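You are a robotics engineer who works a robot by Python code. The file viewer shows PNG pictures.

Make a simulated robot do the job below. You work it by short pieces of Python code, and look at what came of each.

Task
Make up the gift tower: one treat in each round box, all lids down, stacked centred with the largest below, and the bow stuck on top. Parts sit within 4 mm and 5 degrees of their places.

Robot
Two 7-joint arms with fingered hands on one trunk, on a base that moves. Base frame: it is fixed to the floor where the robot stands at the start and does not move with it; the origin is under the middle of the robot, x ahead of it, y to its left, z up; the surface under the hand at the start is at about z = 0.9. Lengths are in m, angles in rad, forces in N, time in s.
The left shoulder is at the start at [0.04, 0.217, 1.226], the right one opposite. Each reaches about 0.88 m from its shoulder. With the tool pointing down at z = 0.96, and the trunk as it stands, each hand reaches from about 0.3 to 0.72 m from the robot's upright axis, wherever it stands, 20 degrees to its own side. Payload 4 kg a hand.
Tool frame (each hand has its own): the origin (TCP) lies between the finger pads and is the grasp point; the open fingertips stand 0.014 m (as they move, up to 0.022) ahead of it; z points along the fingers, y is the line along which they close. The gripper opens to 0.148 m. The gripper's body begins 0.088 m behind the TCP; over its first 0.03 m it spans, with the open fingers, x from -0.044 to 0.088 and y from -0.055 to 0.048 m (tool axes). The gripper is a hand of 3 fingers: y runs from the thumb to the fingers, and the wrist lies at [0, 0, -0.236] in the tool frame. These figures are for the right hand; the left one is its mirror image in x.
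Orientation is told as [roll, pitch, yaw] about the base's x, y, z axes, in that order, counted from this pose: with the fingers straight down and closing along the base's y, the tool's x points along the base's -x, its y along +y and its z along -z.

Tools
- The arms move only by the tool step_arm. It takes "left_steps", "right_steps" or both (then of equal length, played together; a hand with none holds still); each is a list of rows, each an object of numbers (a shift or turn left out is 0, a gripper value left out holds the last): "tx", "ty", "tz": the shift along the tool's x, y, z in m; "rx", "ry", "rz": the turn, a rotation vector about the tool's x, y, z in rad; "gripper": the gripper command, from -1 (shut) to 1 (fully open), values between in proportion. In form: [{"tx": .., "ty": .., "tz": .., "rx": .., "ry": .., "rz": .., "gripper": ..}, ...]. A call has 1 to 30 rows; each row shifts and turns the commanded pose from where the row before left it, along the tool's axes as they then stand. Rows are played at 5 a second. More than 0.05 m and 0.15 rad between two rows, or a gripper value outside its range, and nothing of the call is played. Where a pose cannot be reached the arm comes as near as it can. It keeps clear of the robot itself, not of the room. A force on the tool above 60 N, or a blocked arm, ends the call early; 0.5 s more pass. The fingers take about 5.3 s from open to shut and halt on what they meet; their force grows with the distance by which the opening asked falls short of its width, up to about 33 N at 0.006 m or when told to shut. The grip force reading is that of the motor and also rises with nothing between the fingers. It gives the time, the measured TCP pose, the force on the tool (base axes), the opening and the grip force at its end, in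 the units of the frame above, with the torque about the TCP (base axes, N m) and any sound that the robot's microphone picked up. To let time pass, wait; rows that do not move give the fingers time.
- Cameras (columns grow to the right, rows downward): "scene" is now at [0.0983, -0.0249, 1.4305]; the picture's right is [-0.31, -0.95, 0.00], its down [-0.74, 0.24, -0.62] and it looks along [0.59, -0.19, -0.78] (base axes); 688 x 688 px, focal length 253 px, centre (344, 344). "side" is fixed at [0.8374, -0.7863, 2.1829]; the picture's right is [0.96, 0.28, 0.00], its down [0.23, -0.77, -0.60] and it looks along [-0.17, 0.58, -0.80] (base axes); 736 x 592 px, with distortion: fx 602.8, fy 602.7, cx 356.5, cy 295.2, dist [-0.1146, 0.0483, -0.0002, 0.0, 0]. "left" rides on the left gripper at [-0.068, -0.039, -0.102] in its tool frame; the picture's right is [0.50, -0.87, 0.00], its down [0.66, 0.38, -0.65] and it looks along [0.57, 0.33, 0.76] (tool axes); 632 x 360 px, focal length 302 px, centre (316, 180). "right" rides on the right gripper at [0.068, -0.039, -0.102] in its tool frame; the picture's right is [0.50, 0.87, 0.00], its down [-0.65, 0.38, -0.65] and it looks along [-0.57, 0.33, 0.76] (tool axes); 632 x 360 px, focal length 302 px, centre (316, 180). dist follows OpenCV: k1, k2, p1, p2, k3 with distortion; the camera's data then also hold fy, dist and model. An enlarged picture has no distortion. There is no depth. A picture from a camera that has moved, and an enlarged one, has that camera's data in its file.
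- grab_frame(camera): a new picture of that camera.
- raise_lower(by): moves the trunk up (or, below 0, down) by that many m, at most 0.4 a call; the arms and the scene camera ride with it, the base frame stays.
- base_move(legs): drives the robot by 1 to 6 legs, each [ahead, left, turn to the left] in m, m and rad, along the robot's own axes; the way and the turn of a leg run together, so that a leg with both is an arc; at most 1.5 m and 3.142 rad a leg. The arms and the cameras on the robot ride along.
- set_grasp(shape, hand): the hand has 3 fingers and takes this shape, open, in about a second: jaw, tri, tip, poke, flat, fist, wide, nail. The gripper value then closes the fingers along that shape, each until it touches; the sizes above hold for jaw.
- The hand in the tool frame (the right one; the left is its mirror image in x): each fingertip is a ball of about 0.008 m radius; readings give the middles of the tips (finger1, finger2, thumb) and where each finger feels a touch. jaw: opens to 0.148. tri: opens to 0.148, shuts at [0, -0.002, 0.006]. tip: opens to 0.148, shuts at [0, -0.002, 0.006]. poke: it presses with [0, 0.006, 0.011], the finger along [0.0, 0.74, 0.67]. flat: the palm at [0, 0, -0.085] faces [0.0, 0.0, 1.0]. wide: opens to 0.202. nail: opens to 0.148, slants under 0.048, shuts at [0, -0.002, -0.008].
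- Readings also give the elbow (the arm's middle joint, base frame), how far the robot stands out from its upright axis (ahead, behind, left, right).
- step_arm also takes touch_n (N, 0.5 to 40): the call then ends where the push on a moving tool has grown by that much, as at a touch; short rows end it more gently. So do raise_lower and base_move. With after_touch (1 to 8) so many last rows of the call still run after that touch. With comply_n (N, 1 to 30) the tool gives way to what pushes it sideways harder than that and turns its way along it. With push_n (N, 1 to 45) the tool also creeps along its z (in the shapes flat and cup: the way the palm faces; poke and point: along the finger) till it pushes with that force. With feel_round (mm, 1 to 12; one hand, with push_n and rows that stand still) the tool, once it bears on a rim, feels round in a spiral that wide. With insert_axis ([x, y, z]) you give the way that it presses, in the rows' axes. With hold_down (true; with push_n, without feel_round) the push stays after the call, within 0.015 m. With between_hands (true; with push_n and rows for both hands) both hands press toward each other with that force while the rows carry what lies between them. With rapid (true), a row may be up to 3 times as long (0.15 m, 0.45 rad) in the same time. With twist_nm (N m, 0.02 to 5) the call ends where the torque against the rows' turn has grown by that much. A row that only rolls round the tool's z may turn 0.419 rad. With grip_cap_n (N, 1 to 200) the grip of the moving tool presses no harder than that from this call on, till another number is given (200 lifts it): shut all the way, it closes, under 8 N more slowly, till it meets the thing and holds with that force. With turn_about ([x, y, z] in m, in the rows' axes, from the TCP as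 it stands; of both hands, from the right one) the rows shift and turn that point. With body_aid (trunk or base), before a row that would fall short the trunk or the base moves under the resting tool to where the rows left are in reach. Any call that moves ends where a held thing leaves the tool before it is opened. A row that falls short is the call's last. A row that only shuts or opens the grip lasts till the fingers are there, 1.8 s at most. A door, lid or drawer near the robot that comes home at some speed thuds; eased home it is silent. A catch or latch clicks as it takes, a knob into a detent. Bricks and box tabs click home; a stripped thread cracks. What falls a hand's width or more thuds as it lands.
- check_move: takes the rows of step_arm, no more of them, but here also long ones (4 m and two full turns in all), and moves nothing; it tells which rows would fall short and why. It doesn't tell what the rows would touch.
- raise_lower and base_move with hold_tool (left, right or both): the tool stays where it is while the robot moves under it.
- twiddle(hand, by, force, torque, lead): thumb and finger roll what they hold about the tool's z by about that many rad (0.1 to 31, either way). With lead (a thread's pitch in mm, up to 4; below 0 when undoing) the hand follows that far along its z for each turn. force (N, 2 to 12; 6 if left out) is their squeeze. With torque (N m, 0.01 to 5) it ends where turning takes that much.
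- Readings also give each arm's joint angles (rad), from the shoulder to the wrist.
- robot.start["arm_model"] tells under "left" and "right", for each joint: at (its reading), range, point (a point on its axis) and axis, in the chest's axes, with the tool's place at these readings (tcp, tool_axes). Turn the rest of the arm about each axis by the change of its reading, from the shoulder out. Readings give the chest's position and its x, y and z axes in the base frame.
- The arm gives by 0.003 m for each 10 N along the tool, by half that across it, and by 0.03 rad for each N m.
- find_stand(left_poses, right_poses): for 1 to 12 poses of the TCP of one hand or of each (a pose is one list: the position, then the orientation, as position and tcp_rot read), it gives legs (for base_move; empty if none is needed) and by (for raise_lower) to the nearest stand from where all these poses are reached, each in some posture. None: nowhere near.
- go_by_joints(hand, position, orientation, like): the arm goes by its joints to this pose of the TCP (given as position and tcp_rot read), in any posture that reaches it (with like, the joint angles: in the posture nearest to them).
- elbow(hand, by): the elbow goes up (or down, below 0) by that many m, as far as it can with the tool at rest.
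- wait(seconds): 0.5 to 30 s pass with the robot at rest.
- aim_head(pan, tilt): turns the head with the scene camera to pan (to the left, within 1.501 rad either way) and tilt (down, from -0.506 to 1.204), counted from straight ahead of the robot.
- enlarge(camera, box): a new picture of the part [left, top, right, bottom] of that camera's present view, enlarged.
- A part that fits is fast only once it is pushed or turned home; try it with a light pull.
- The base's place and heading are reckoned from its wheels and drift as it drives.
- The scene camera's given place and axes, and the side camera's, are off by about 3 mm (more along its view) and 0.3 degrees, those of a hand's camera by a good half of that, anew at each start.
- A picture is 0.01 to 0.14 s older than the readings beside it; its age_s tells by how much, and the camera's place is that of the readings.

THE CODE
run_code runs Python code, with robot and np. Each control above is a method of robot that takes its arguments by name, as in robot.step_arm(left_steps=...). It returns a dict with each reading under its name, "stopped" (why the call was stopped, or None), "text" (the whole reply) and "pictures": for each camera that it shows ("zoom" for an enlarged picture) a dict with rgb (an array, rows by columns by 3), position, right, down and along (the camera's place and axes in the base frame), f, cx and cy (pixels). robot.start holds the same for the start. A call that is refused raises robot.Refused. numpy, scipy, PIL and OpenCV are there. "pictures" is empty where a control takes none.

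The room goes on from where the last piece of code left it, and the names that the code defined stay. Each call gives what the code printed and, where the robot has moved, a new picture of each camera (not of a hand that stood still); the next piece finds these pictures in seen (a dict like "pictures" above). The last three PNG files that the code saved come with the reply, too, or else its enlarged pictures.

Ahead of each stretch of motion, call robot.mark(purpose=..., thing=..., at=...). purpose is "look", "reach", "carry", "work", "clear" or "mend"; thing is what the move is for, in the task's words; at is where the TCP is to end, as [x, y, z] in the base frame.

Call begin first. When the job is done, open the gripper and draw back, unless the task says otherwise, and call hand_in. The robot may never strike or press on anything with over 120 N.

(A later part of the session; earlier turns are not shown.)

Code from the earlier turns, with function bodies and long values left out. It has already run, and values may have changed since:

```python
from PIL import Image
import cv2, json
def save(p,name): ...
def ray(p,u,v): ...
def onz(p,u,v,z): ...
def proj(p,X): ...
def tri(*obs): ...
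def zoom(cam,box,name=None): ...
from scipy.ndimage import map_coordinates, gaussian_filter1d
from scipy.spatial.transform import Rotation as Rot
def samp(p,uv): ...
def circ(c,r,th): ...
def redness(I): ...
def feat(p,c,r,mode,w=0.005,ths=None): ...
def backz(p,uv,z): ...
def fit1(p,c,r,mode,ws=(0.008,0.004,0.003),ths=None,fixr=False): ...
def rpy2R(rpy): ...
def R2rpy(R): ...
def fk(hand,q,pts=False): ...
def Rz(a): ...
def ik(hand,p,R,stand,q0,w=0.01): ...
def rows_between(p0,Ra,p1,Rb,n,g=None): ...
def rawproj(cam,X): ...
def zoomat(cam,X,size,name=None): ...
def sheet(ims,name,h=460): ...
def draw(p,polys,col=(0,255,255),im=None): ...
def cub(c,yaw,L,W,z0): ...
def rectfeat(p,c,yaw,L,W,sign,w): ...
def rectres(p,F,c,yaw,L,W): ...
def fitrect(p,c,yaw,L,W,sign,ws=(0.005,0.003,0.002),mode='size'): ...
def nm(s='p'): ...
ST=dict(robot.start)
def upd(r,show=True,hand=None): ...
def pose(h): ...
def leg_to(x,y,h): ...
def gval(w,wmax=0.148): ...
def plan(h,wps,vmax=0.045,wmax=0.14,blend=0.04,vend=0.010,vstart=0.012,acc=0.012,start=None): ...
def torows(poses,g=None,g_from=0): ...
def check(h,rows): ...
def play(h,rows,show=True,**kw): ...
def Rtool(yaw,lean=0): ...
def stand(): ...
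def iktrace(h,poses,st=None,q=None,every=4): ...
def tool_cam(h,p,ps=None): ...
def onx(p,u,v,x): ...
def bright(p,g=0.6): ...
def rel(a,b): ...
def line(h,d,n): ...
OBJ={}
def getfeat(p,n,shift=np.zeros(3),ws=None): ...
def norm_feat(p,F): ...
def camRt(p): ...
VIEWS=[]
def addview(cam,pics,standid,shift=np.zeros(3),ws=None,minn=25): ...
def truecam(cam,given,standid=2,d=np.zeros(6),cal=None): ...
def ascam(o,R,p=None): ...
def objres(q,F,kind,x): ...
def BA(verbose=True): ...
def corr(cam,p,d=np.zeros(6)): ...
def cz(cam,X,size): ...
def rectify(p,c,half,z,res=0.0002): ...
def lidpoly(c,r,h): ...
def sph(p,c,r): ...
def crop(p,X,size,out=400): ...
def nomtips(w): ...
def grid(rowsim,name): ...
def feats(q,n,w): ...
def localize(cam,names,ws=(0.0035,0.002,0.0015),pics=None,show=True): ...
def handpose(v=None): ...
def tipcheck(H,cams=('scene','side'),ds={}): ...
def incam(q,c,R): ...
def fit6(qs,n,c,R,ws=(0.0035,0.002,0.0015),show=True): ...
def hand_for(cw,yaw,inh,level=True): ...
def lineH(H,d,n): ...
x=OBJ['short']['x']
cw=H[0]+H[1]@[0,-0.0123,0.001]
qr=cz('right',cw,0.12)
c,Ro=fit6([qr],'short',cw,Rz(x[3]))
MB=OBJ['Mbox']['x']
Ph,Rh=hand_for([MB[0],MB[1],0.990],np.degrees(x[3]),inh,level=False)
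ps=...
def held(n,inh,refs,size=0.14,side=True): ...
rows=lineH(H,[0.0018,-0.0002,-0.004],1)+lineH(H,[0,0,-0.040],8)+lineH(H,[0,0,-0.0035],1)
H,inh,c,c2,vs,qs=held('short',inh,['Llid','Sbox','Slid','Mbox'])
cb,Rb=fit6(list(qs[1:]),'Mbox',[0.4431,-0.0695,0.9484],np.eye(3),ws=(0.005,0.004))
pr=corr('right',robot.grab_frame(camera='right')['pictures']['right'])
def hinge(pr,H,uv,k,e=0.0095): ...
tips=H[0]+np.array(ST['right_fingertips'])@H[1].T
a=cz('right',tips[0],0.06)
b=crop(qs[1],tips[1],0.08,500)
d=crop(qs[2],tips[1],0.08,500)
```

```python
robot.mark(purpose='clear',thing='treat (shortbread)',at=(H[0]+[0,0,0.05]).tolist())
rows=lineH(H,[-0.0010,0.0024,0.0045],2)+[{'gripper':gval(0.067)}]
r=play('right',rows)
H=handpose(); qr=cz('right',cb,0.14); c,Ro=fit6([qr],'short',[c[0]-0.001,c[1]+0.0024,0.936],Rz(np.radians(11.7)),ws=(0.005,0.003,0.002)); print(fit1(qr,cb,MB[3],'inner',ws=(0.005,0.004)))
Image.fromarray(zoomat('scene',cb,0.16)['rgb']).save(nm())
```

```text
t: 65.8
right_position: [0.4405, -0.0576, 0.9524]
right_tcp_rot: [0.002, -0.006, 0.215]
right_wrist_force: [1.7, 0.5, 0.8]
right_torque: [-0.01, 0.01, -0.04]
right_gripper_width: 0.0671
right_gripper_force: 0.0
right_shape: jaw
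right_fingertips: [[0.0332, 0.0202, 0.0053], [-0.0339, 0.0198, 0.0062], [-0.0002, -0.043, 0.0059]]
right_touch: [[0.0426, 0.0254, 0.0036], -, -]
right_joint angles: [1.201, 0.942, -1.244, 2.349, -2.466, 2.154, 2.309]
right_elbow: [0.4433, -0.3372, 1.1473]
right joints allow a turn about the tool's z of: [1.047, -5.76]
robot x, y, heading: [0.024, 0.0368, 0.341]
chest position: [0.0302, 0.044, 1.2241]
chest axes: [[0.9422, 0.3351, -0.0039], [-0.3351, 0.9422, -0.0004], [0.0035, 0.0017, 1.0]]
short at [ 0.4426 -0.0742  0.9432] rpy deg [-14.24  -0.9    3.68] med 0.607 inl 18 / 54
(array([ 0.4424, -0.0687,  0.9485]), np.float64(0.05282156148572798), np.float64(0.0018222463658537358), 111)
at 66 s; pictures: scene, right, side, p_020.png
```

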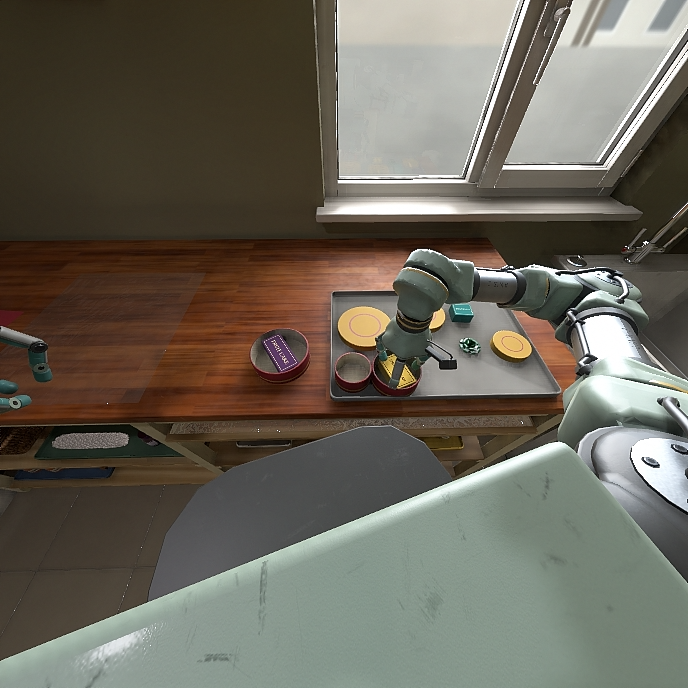

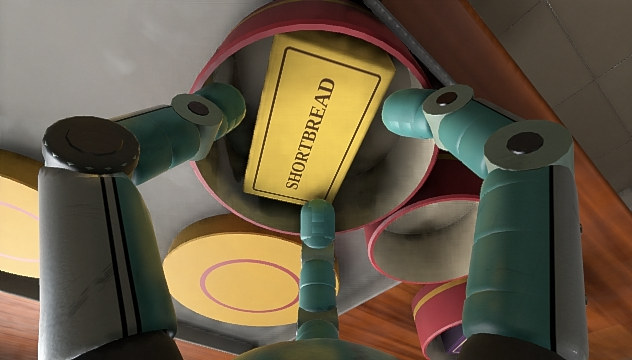

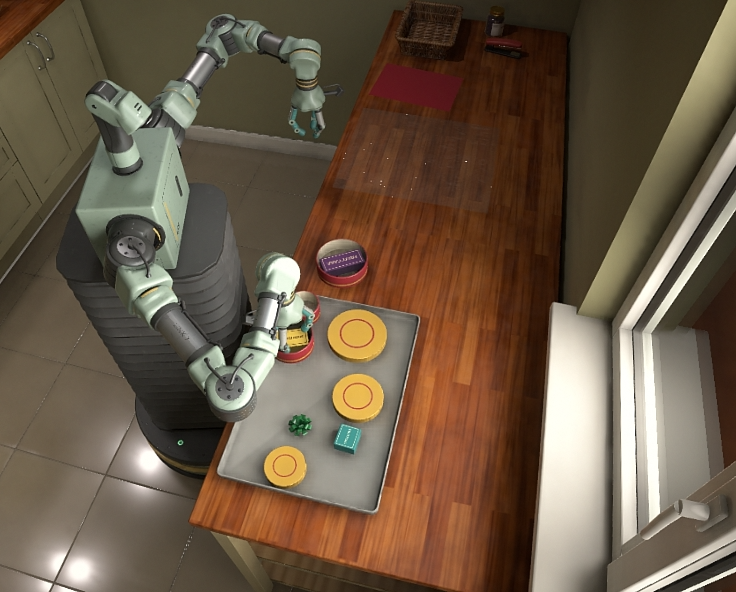

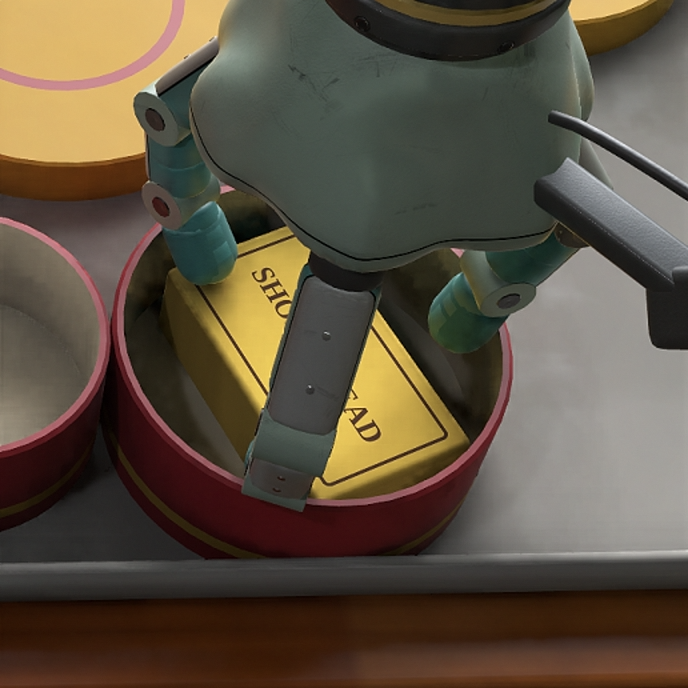

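```python
def search_rect(q,n,c,yaws,span=0.012):
    o=OBJ[n]; L,W=o['x'][4:]; t=np.linspace(-0.8,0.8,12)
    pts=np.array([[s*L/2,k*W/2,0] for s in(1,-1) for k in t]+[[k*L/2,s*W/2,0] for s in(1,-1) for k in t])
    nr=np.array([[s,0,0] for s in(1,-1) for k in t]+[[0,s,0] for s in(1,-1) for k in t])*0.0016
    g=np.arange(-span,span+1e-9,0.0007); D=np.stack(np.meshgrid(g,g,[0]),-1).reshape(-1,1,3); best=(-1e9,)
    im=cv2.GaussianBlur(q['rgb'][...,:2].astype(np.float32).sum(-1),(0,0),1.2)
    for y in yaws:
        def S(P):
            uv=proj(q,np.array(c)+D+P@Rz(y).T); return map_coordinates(im,[uv[...,1]-.5,uv[...,0]-.5],order=1)
        m=S(pts); sc=np.clip(np.minimum(o['sign']*(m-S(pts+nr)),o['sign']*(m-S(pts-nr))),0,60).sum(1); k=np.argmax(sc)
        if sc[k]>best[0]: best=(sc[k],np.array(c)+D[k,0],y)
    return best
fb=fit1(qr,[0.44,-0.06,0.9484],MB[3],'inner',ws=(0.010,0.006,0.004)); print(fb)
b=search_rect(qr,'short',[fb[0][0],fb[0][1],0.936],np.radians(np.arange(10,35,1.0))); print(b)
c,Ro=fit6([qr],'short',b[1],Rz(b[2]),ws=(0.002,0.0015)); print('offset',c-fb[0]); cb,Rb=fit6([qr],'Mbox',fb[0],np.eye(3),ws=(0.004,))
print(fit1(cz('right',OBJ['Sbox']['x'][:3],0.12),OBJ['Sbox']['x'][:3],0.039,'inner'),OBJ['Sbox']['x'])
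Image.fromarray(draw(qr,cub(c,b[2],0.086,0.048,0.906))).save(nm())
```

```text
(array([ 0.4425, -0.0594,  0.9484]), np.float64(0.052476366513267106), np.float64(8.522078948931117e-05), 119)
(np.float32(2664.8418), array([ 0.4438, -0.0616,  0.936 ]), np.float64(0.4363323129985824))
short at [ 0.4432 -0.0619  0.9366] rpy deg [-0.14 -0.08 25.11] med 0.013 inl 61 / 63
offset [ 0.0006 -0.0025 -0.0118]
Mbox at [ 0.4429 -0.059   0.9477] rpy deg [-0.16  0.15 -0.  ] med 0.087 inl 83 / 123
(array([0.4407, 0.0386, 0.9484]), np.float64(0.0386014852919611), np.float64(7.801118183854011e-05), 120) [0.4412 0.0402 0.9484 0.0389]
at 66 s; pictures: p_021.png
```

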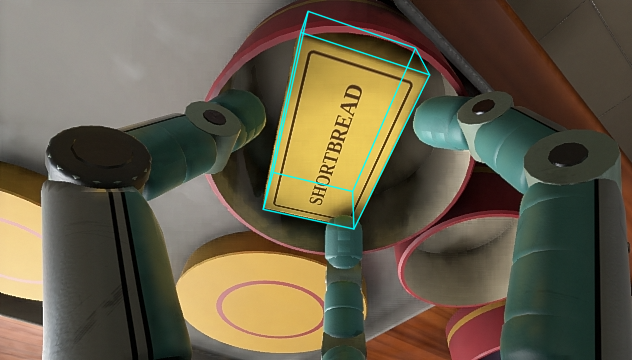

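```python
for n in('short','Mbox'):
    OBJ[n+'0']=dict(OBJ[n]); OBJ[n+'0']['x']=OBJ[n]['x'].copy()
    for w_ in VIEWS:
        if n in w_['obs']: w_['obs'][n+'0']=w_['obs'].pop(n)
d=np.array([0.0045,-0.0175,0])
robot.mark(purpose='mend',thing='medium round box',at=(H[0]+d).tolist())
r=play('right',lineH(H,d,5),show=False,touch_n=6)
H=handpose()
x=OBJ['truf']['x']; Rg=Rtool(np.degrees(x[3])-90); Pg=x[:3]-0.005*Rg[:,1]; Pg[2]=0.9340
robot.mark(purpose='reach',thing='treat (truffles)',at=Pg.tolist())
ps=plan('right',[(H[0]+[0,0.001,0.06],H[1]),(Pg+[0,0,0.085],Rg),(Pg+[0,0,0.03],Rg)],blend=[0.035,0.035],vend=0.006,vstart=0.008,acc=0.009,start=H)
k=next(i for i,(p,_) in enumerate(ps) if p[2]>0.975)
r=play('right',torows(ps,gval(0.072),k)); print(Pg,handpose()[0])
v=localize('right',['truf','Mlid']); VIEWS.append(v); H=handpose(v); print('vision',H[0],R2rpy(H[1]))
vs=localize('scene',['Llid','Sbox','Slid','Mlid']); q=corr('scene',zoomat('scene',(0.446,-0.07,0.94),0.2),vs['d']); qsd=cz('side',(0.446,-0.07,0.94),0.2)
fb=fit1(q,[0.446,-0.073,0.9484],0.0529,'inner'); print(fb,fit1(qsd,fb[0],0.0529,'inner'))
b=search_rect(q,'short',[fb[0][0],fb[0][1],0.937],np.radians(np.arange(5,45,1.0))); c,Ro=fit6([q,qsd],'short',b[1],Rz(b[2]),ws=(0.002,0.0015)); print(c-fb[0])
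Image.fromarray(q['rgb']).save(nm())
```

```text
t: 70.7
right_position: [0.656, -0.2699, 0.9643]
right_tcp_rot: [0.005, -0.004, -0.014]
right_wrist_force: [-0.7, -0.2, 0.1]
right_torque: [-0.02, -0.02, 0.01]
right_gripper_width: 0.0722
right_gripper_force: 0.0
right_shape: jaw
right_fingertips: [[0.0368, 0.0224, 0.0059], [-0.0382, 0.0213, 0.0056], [0.0002, -0.0443, 0.0063]]
right_joint angles: [1.309, 1.168, -1.255, 1.426, -2.332, 1.977, 1.515]
right_elbow: [0.4005, -0.4009, 1.1902]
right joints allow a turn about the tool's z of: [1.745, -4.538]
robot x, y, heading: [0.024, 0.0368, 0.341]
chest position: [0.031, 0.042, 1.2243]
chest axes: [[0.9422, 0.3351, -0.0037], [-0.3351, 0.9422, 0.0003], [0.0036, 0.001, 1.0]]
[ 0.6533 -0.2713  0.934 ] [ 0.6553 -0.2706  0.9646]
  right truf inliers 60 / 60 med 0.012
  right Mlid inliers 60 / 119 med 0.296
 d [-0.4  0.2 -1.1 -0.2  0.3 -0.5]
vision [ 0.655  -0.2712  0.9656] [ 0.0042 -0.0034 -0.0109]
  scene Llid inliers 120 / 120 med 0.036
  scene Sbox inliers 22 / 120 med 0.84
  scene Slid inliers 120 / 120 med 0.023
  scene Mlid inliers 120 / 120 med 0.019
 d [ 0.6 -0.6 -0.3 -0.9 -0.8  0.3]
(array([ 0.4442, -0.0754,  0.9484]), np.float64(0.052878463853979624), np.float64(5.519342925589671e-05), 120) (array([ 0.4442, -0.0752,  0.9484]), np.float64(0.0529099350332716), np.float64(5.1683664769718723e-05), 120)
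short at [ 0.4445 -0.0781  0.9375] rpy deg [ 0.04  0.01 28.66] med 0.061 inl 123 / 123
[ 0.0004 -0.0027 -0.0109]
at 71 s; pictures: scene, right, side, p_022.png
```

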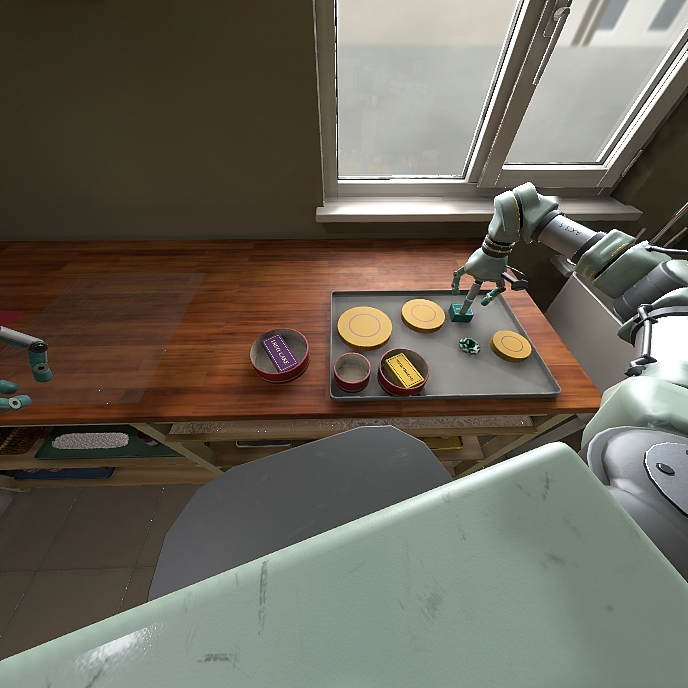

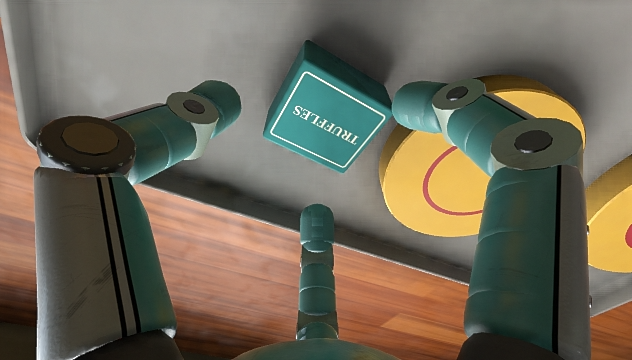

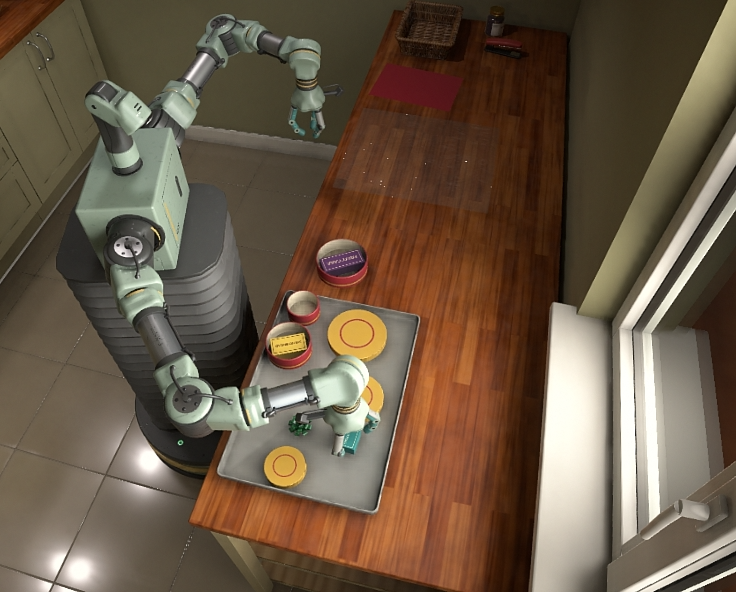

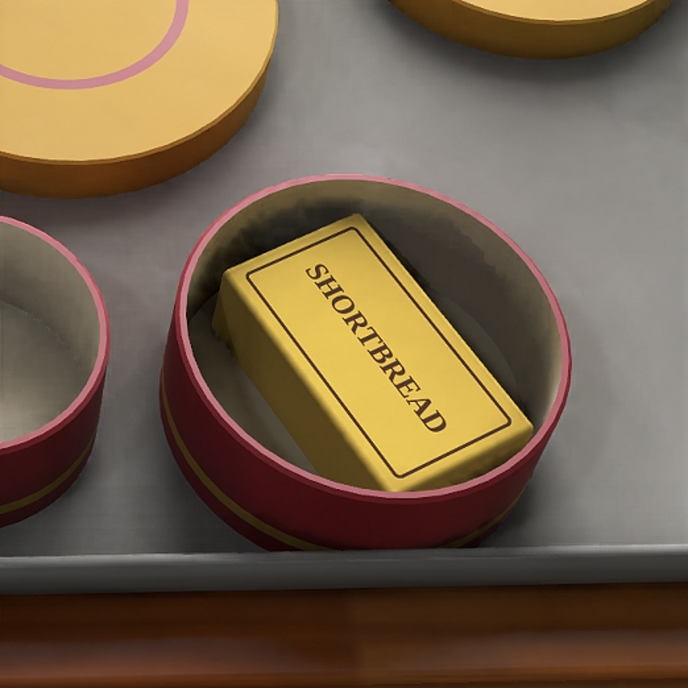

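```python
def retire(n,tag):
    OBJ[n+tag]=dict(OBJ[n]); OBJ[n+tag]['x']=OBJ[n]['x'].copy()
    for w_ in VIEWS:
        if n in w_['obs']: w_['obs'][n+tag]=w_['obs'].pop(n)
retire('Sbox','0'); retire('Lbox','0'); OBJ['Mbox']['x'][:2]=[0.4442,-0.0753]
vs=localize('scene',['Llid','Slid','Mlid'],show=False)
for n in('Sbox','Mbox','Lbox'):
    X=OBJ[n]['x']; a=fit1(corr('scene',zoomat('scene',X[:3],0.16),vs['d']),X[:3],X[3],'inner',ws=(0.005,0.004)); b=fit1(cz('side',X[:3],0.16),X[:3],X[3],'inner',ws=(0.005,0.004)); print(n,a,b); X[:2]=(a[0][:2]+b[0][:2])/2
r=play('right',lineH(H,Pg-H[0]-[0,0,0.0005],7),show=False,touch_n=3)
print(handpose()[0],Pg)
if not r['stopped']: r=play('right',[{'gripper':-1},{},{}],grip_cap_n=9)
H=handpose(); x=OBJ['truf']['x']; qr=cz('right',x[:3],0.1); b=search_rect(qr,'truf',x[:3]-[0,0,0.001],x[3]+np.radians(np.arange(-8,8.1,1)),0.008)
c,Ro=fit6([qr],'truf',b[1],Rz(b[2]),ws=(0.002,0.0015)); inh=(H[1].T@(c-H[0]),H[1].T@Ro)
print('tips in frame',(H[0]+np.array(ST['right_fingertips'])@H[1].T-c)@Ro)
Image.fromarray(qr['rgb']).save(nm())
```

```text
Sbox (array([0.4406, 0.0414, 0.9484]), np.float64(0.03892257930153241), np.float64(7.856240965609107e-06), 120) (array([0.4406, 0.0414, 0.9484]), np.float64(0.03894676677960358), np.float64(1.857949350306254e-05), 120)
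Mbox (array([ 0.4441, -0.0752,  0.9484]), np.float64(0.05287832222595354), np.float64(1.1191501791119746e-05), 120) (array([ 0.444 , -0.0752,  0.9484]), np.float64(0.05287914839842407), np.float64(7.096913372483041e-05), 120)
Lbox (array([0.4892, 0.217 , 0.9444]), np.float64(0.06687808533273354), np.float64(1.7485481110093848e-05), 120) (array([0.4892, 0.2171, 0.9444]), np.float64(0.06690862302014693), np.float64(1.2074517604730717e-05), 120)
[ 0.6551 -0.2681  0.9322] [ 0.6533 -0.2713  0.934 ]
t: 74.7
right_position: [0.6546, -0.2676, 0.9322]
right_tcp_rot: [0.005, -0.004, -0.014]
right_wrist_force: [-0.2, 0.5, 0.3]
right_mean force: [0.11, -0.09, 0.05]
right_torque: [-0.04, 0.01, 0.0]
right_gripper_width: 0.0492
right_gripper_force: 9.0
right_shape: jaw
right_fingertips: [[0.0289, 0.0149, 0.005], [-0.0294, 0.0167, 0.005], [0.0002, -0.0284, 0.0049]]
right_touch: [[0.0235, 0.015, 0.0054], [-0.0243, 0.0169, 0.0052], [0.0002, -0.0211, 0.0043]]
right_joint angles: [1.225, 1.159, -1.237, 1.422, -2.313, 1.888, 1.562]
right_elbow: [0.4011, -0.3986, 1.1748]
right joints allow a turn about the tool's z of: [1.745, -4.712]
robot x, y, heading: [0.024, 0.0368, 0.341]
chest position: [0.031, 0.042, 1.2242]
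chest axes: [[0.9422, 0.3351, -0.0038], [-0.3351, 0.9422, 0.0003], [0.0037, 0.001, 1.0]]
truf at [ 0.6555 -0.2648  0.934 ] rpy deg [ 0.36 -0.61 89.54] med 0.01 inl 63 / 63
tips in frame [[ 0.0115  0.0293 -0.0073]
 [ 0.0132 -0.029  -0.0067]
 [-0.0318  0.0006 -0.0067]]
at 75 s; pictures: scene, right, side, p_023.png
```

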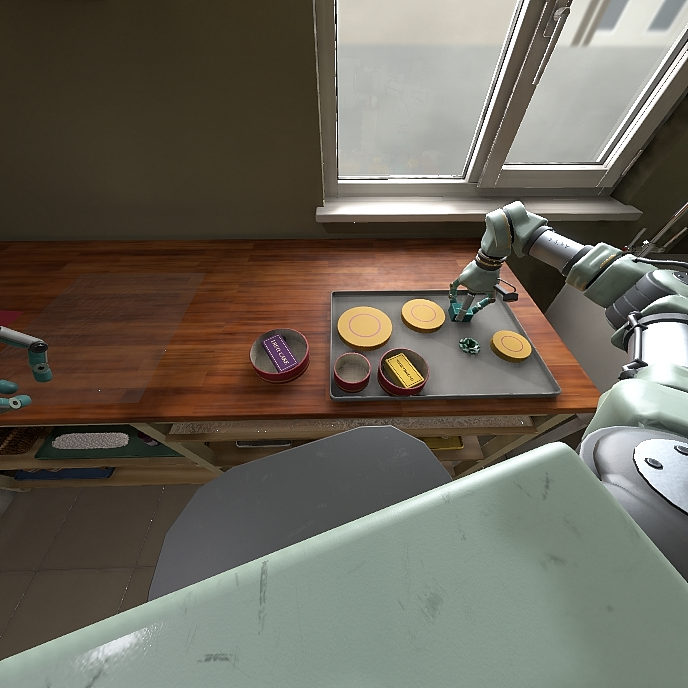

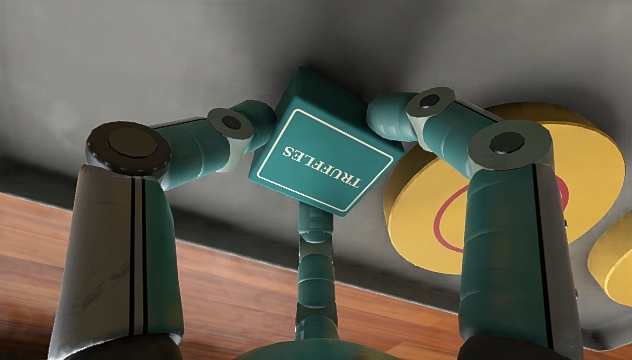

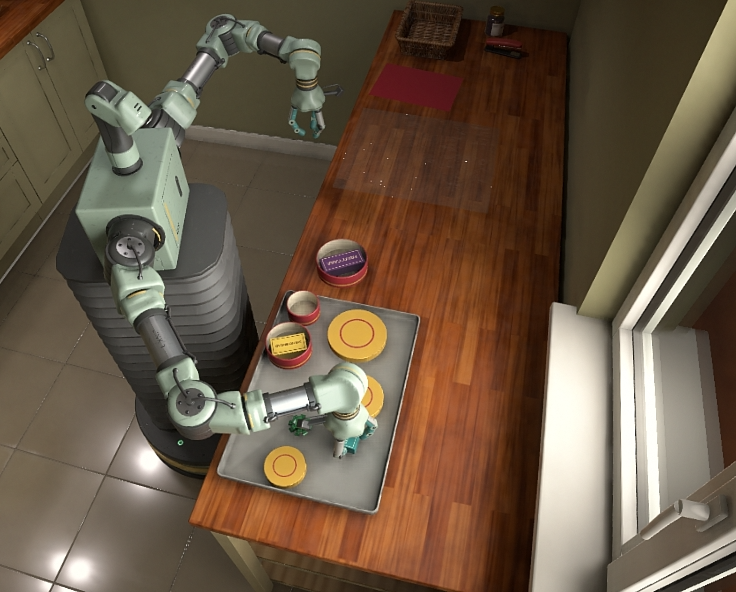

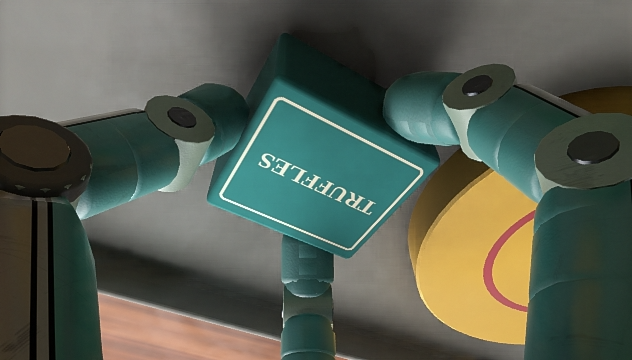

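```python
CMD=[H[0].copy(),H[1].copy()]; ERR=[]
def go(rows,show=False,k=0.3,**kw):
    """plays rows, dead-reckons the commanded pose, blends it toward what the camera pose says"""
    r=play('right',rows,show=show,**kw); Hn=handpose()
    for d in rows:
        CMD[0]=CMD[0]+CMD[1]@np.array([d.get(a,0) for a in('tx','ty','tz')]); CMD[1]=CMD[1]@Rot.from_rotvec([d.get(a,0) for a in('rx','ry','rz')]).as_matrix()
    if r['stopped'] or 'push_n' in kw: CMD[0][2]=Hn[0][2]
    e=Hn[0]-CMD[0]; er=Rot.from_matrix(Hn[1]@CMD[1].T).as_rotvec(); ERR.append((e,er))
    print('at',Hn[0],R2rpy(Hn[1]),'err mm',(e*1000).round(1),'mrad',(er*1000).round(1),'F',ST['right_wrist_force'],'w',ST['right_gripper_width'],'t',ST['t'])
    CMD[0]=CMD[0]+k*e; CMD[1]=Rot.from_rotvec(k*er).as_matrix()@CMD[1]
    return r
SB=OBJ['Sbox']['x']
Ph,Rh=hand_for([SB[0],SB[1],0.988],20,inh,level=False)
robot.mark(purpose='carry',thing='treat (truffles)',at=(Ph-[0,0,0.024]).tolist())
ps=plan('right',[(CMD[0]+[0,0,0.085],CMD[1]),(Ph+[0,0,0.04],Rh),(Ph,Rh)],vmax=0.036,acc=0.007,vstart=0.006,vend=0.003,blend=[0.045,0.025],start=tuple(CMD)); print(len(ps))
r=go(torows(ps))
H,inh,c,c2,vs,qs=held('truf',inh,['Slid','Mbox','Lbox'],size=0.1); print(SB,fit1(qs[0],SB[:3],SB[3],'inner',ws=(0.005,0.004)))
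```

```text
19
at [0.4419 0.0398 0.9862] [0.0015 0.0036 0.3455] err mm [0.5 1.8 0.2] mrad [ 0.2  3.9 -3.6] F [-0.7, -0.3, -1.3] w 0.0489 t 79.5
truf at [0.4409 0.0441 0.9882] rpy deg [  0.92   0.22 109.7 ] med 0.013 inl 63 / 63
 in hand [-0.0006  0.0044 -0.0019] change [-0.0001  0.001   0.    ]
  scene Slid inliers 96 / 120 med 0.027
  scene Mbox inliers 107 / 119 med 0.069
  scene Lbox inliers 120 / 120 med 0.07
 d [-0.   0.1 -0.2  0.1 -0.2  0.2]
truf at [0.4408 0.0446 0.9887] rpy deg [  1.29   0.39 109.42] med 0.064 inl 75 / 111
[0.4406 0.0414 0.9484 0.0389] (array([0.44  , 0.0405, 0.9484]), np.float64(0.03864703578560467), np.float64(0.0013064630626924596), 94)
at 79 s; pictures: scene, right, side, p_024.png
```

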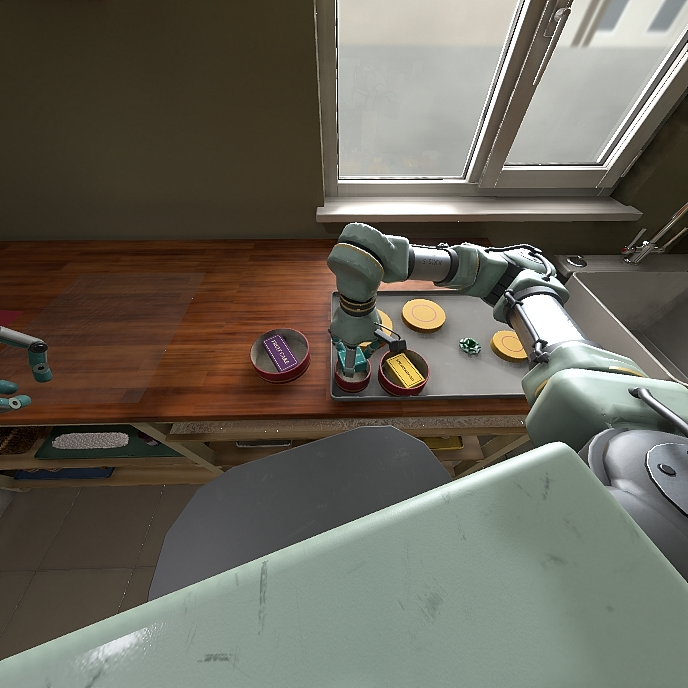

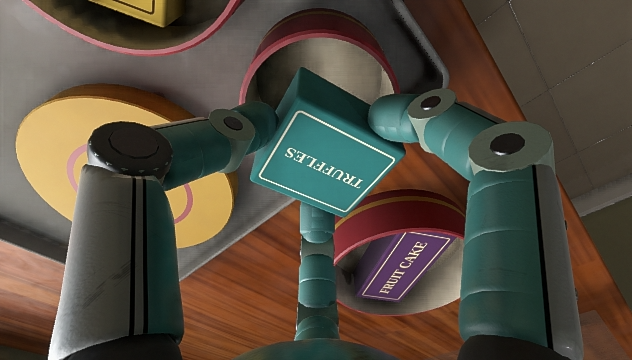

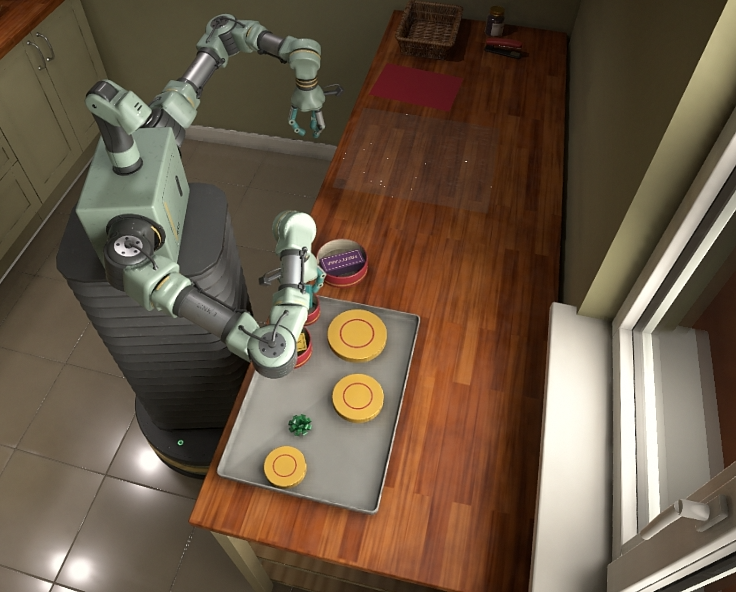

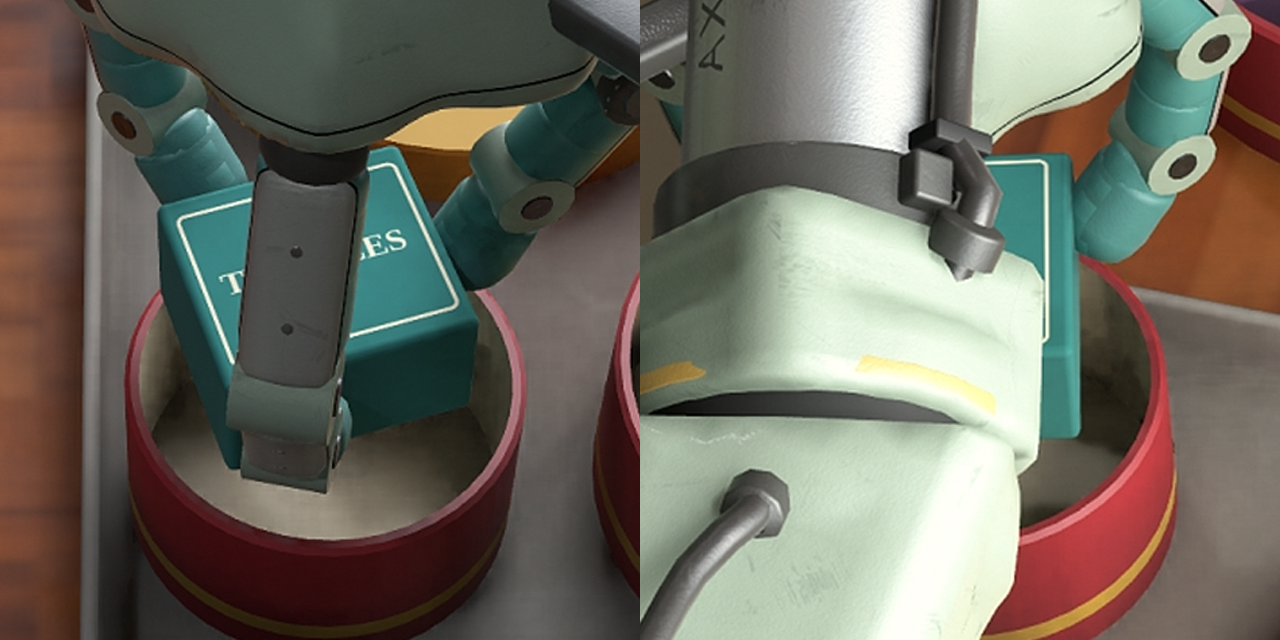

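```python
rows=lineH(CMD,[0,-0.0028,-0.004],1)+lineH(CMD,[0,0,-0.018],4)+lineH(CMD,[0,0,-0.0033],2)
r=go(rows,touch_n=2.5); print(r.get('right_touch'))
H,inh,c,c2,vs,qs=held('truf',inh,['Slid','Mbox','Lbox','Sbox'],size=0.1); print(SB)
```

```text
at [0.4423 0.0386 0.9612] [0.001  0.0031 0.3453] err mm [0.8 2.8 0.4] mrad [-0.2  2.1 -2.7] F [0.3, 0.0, -0.3] w 0.0489 t 81.2
[[0.0238, 0.0171, 0.0046], [-0.0248, 0.0181, 0.0049], [-0.0001, -0.0218, 0.005]]
truf at [0.4414 0.0429 0.9632] rpy deg [  0.86   0.24 109.71] med 0.01 inl 63 / 63
 in hand [-0.0006  0.0044 -0.002 ] change [-0.  0. -0.]
  scene Slid inliers 84 / 120 med 0.027
  scene Mbox inliers 106 / 120 med 0.07
  scene Lbox inliers 120 / 120 med 0.069
  scene Sbox inliers 76 / 120 med 0.071
 d [ 0.1 -0.  -0.2 -0.  -0.2  0.3]
truf at [0.441  0.0417 0.9643] rpy deg [  1.2    0.56 109.43] med 0.029 inl 73 / 102
[0.4406 0.0414 0.9484 0.0389]
at 81 s; pictures: scene, right, side, p_025.png
```

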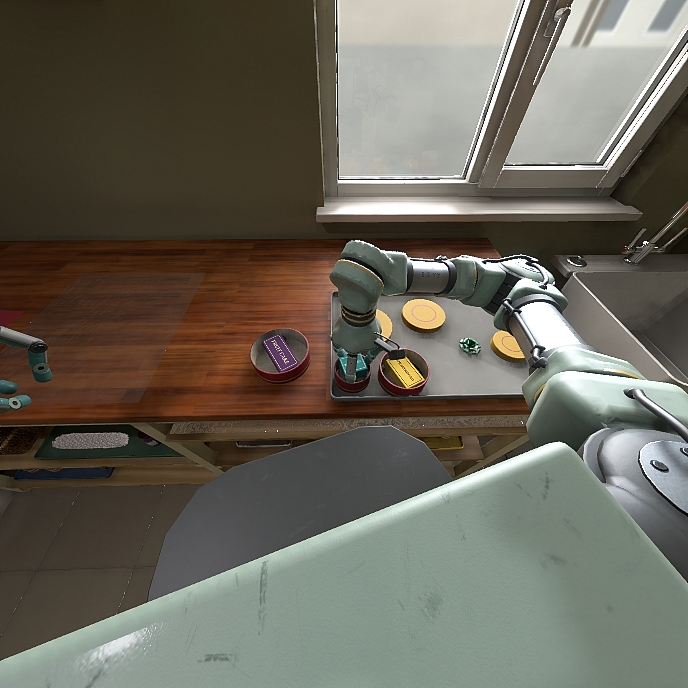

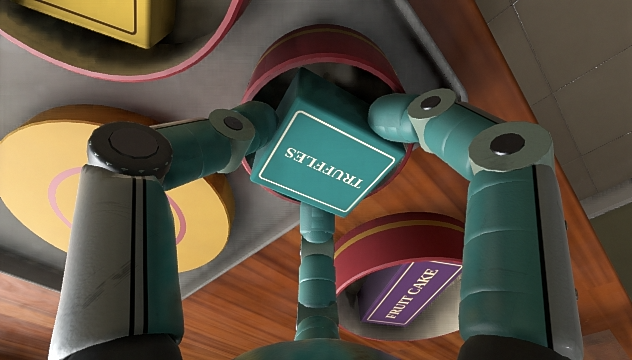

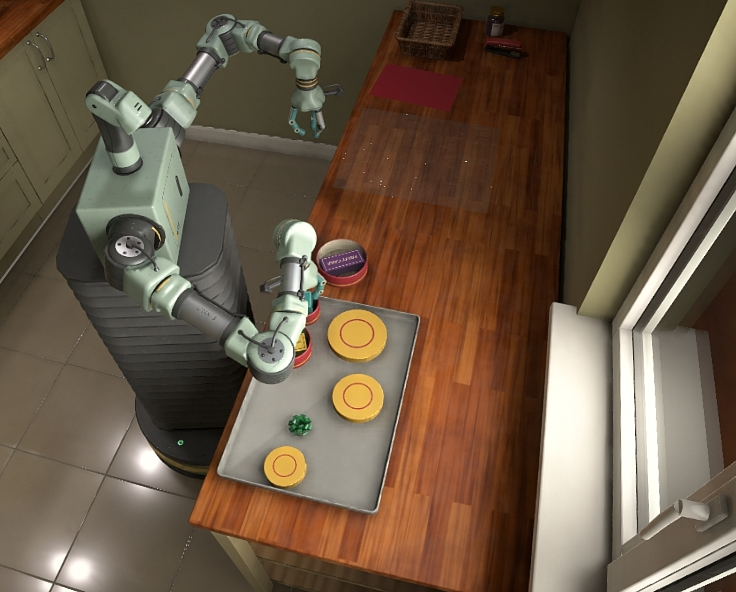

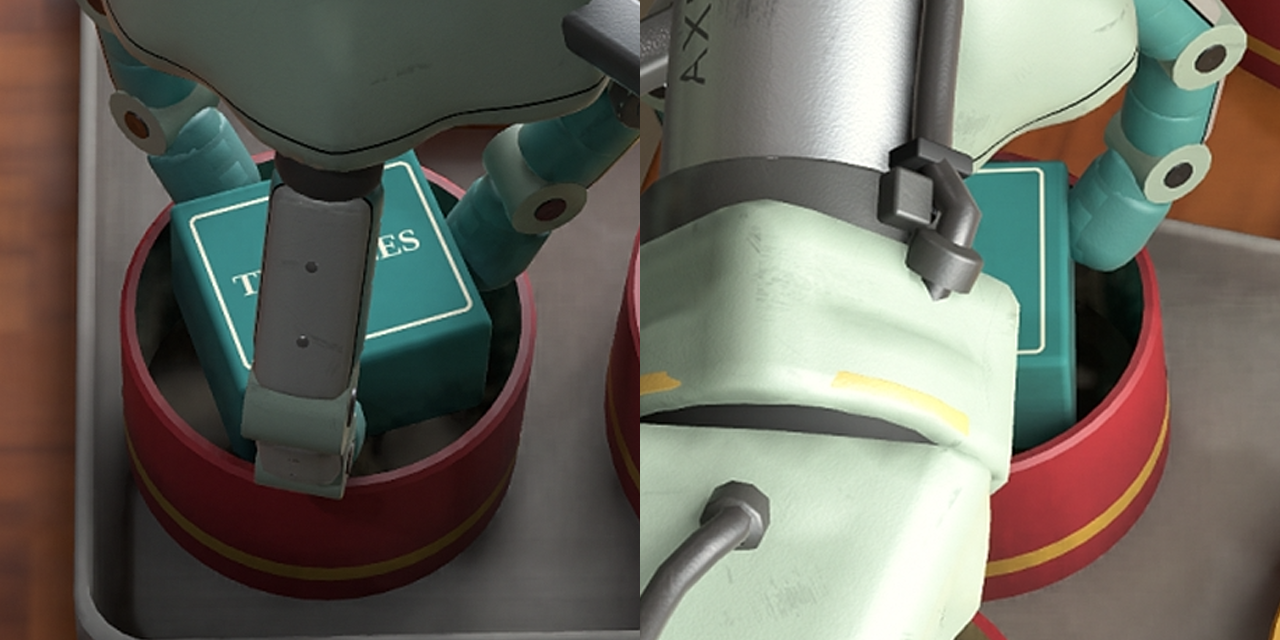

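```python
robot.mark(purpose='clear',thing='treat (truffles)',at=(H[0]+[0,0,0.04]).tolist())
r=go([{'gripper':gval(0.057)}],show=True)
qr=cz('right',SB[:3],0.1); vs=localize('scene',['Slid','Mbox','Lbox'],show=False); q=corr('scene',zoomat('scene',SB[:3],0.1),vs['d'])
fb=fit1(qr,SB[:3],SB[3],'inner',ws=(0.006,0.004)); print(fb,fit1(q,SB[:3],SB[3],'inner',ws=(0.006,0.004)))
b=search_rect(qr,'truf',[fb[0][0],fb[0][1],0.9365],np.radians(np.arange(95,125,1.0))); c,Ro=fit6([qr],'truf',b[1],Rz(b[2]),ws=(0.002,0.0015)); print(c-fb[0])
sheet([qr,crop(q,SB[:3],0.12,600)],nm(),520)
```

```text
t: 82.5
right_position: [0.4419, 0.0384, 0.9603]
right_tcp_rot: [0.0, 0.003, 0.344]
right_wrist_force: [-0.6, 0.1, 1.4]
right_mean force: [0.21, -0.1, -0.21]
right_torque: [0.01, 0.01, 0.03]
right_gripper_width: 0.0528
right_gripper_force: 0.0
right_shape: jaw
right_fingertips: [[0.0313, 0.0178, 0.0061], [-0.0309, 0.0179, 0.0066], [0.0003, -0.0309, 0.0051]]
right_joint angles: [1.267, 0.642, -1.278, 2.192, -2.519, 2.25, 2.258]
right_elbow: [0.4825, -0.2334, 1.1403]
right joints allow a turn about the tool's z of: [1.047, -5.76]
robot x, y, heading: [0.024, 0.0368, 0.341]
chest position: [0.0297, 0.0446, 1.2232]
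chest axes: [[0.9422, 0.3351, -0.004], [-0.3351, 0.9422, -0.001], [0.0034, 0.0022, 1.0]]
at [0.4423 0.0389 0.9614] [0.0013 0.0027 0.3456] err mm [0.6 2.3 0.4] mrad [ 0.3  1.2 -1.6] F [-0.6, 0.1, 1.4] w 0.0528 t 82.5
(array([0.4409, 0.0431, 0.9484]), np.float64(0.03879771896647297), np.float64(6.636499612863028e-05), 119) (array([0.4409, 0.0422, 0.9484]), np.float64(0.03889861263498282), np.float64(6.278257000945017e-05), 120)
truf at [0.4402 0.0463 0.937 ] rpy deg [ -0.14  -0.05 107.85] med 0.008 inl 61 / 63
[-0.0007  0.0032 -0.0114]
at 83 s; pictures: scene, right, side, p_026.png
```

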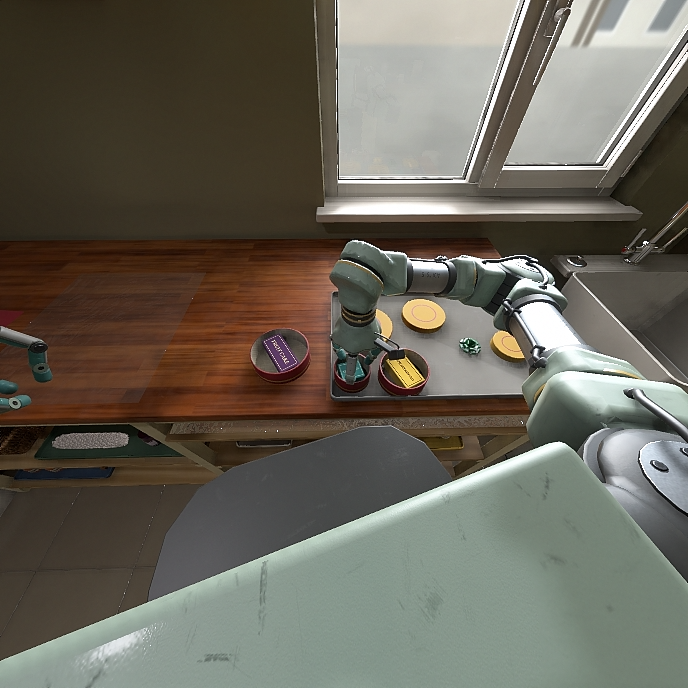

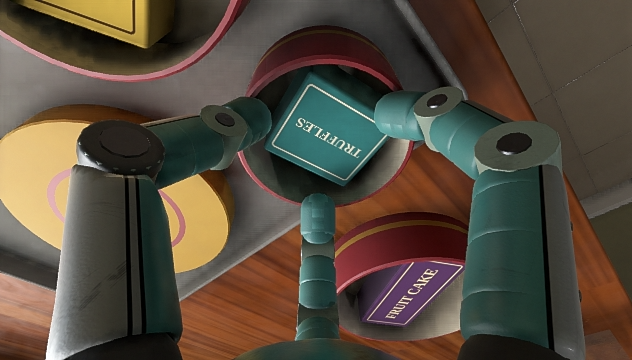

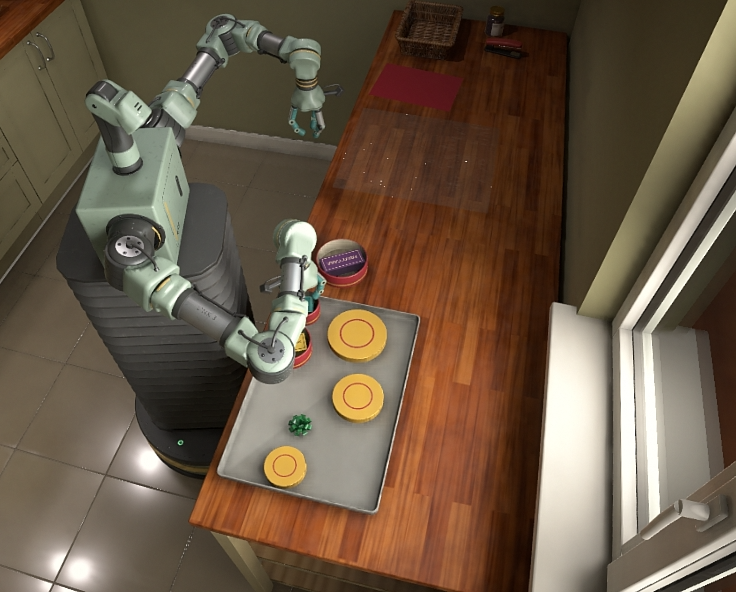

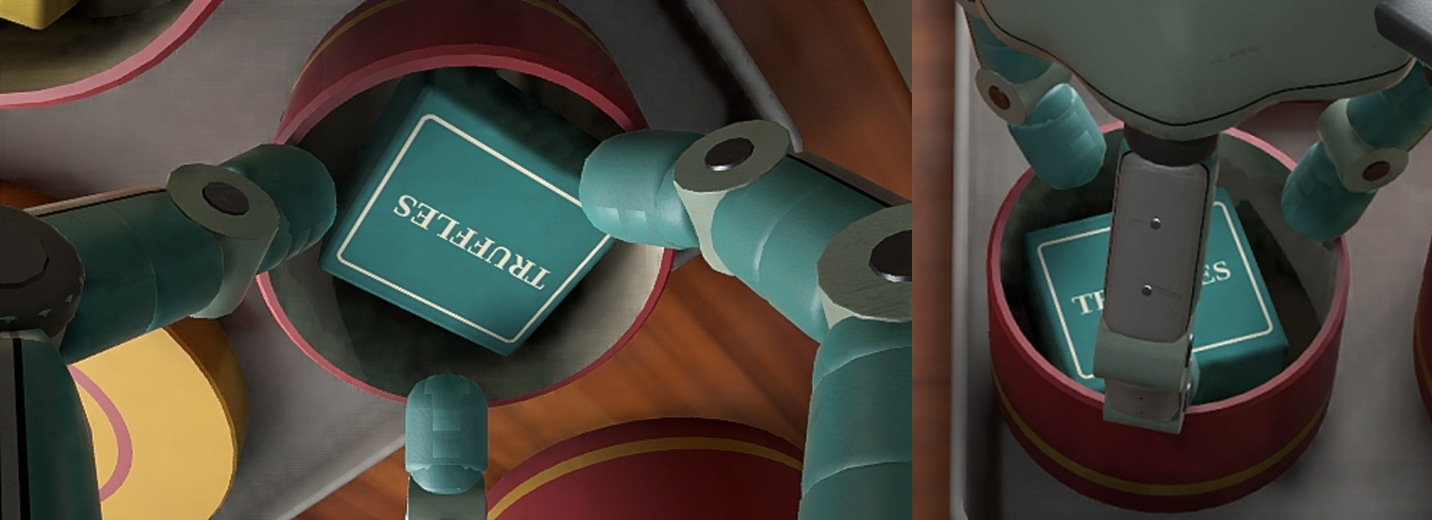

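```python
retire('truf','0'); OBJ['Sbox']['x'][:2]=[0.4409,0.0422]
x=OBJ['Llid']['x']; Rg=Rtool(0); Pg=np.array([x[0],x[1],0.921])
robot.mark(purpose='reach',thing='large lid',at=Pg.tolist())
ps=plan('right',[(CMD[0]+[0,0,0.045],CMD[1]),(Pg+[0,0,0.085],Rg),(Pg+[0,0,0.045],Rg)],vmax=0.025,acc=0.007,vstart=0.008,vend=0.004,blend=[0.03,0.03],start=tuple(CMD)); print(len(ps))
k=next(i for i,(p,_) in enumerate(ps) if p[2]>CMD[0][2]+0.006)
r=go(torows(ps,1.0,k))
r=upd(robot.set_grasp(shape='wide',hand='right'),hand='right')
```

```text
13
at [0.594  0.0056 0.9667] [-0.003   0.0008 -0.0029] err mm [ 0.  -2.6  0.7] mrad [-3.   0.8 -2.9] F [-0.2, 0.3, 0.3] w 0.148 t 85.4
t: 86.3
right_position: [0.5942, 0.0064, 0.9669]
right_tcp_rot: [-0.001, 0.0, -0.004]
right_wrist_force: [-0.3, 0.3, 0.0]
right_torque: [0.02, 0.04, 0.02]
right_gripper_width: 0.2012
right_gripper_force: 0.1
right_shape: wide
right_fingertips: [[0.0949, 0.0553, -0.0115], [-0.0951, 0.0555, -0.0111], [0.0002, -0.1087, -0.0127]]
right_joint angles: [1.333, 0.695, -1.265, 1.677, -2.494, 2.159, 2.107]
right_elbow: [0.4801, -0.2531, 1.1651]
robot x, y, heading: [0.024, 0.0368, 0.341]
chest position: [0.0302, 0.0444, 1.2232]
chest axes: [[0.9422, 0.3351, -0.0042], [-0.3351, 0.9422, -0.0007], [0.0038, 0.0021, 1.0]]
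at 86 s; pictures: scene, right, side
```

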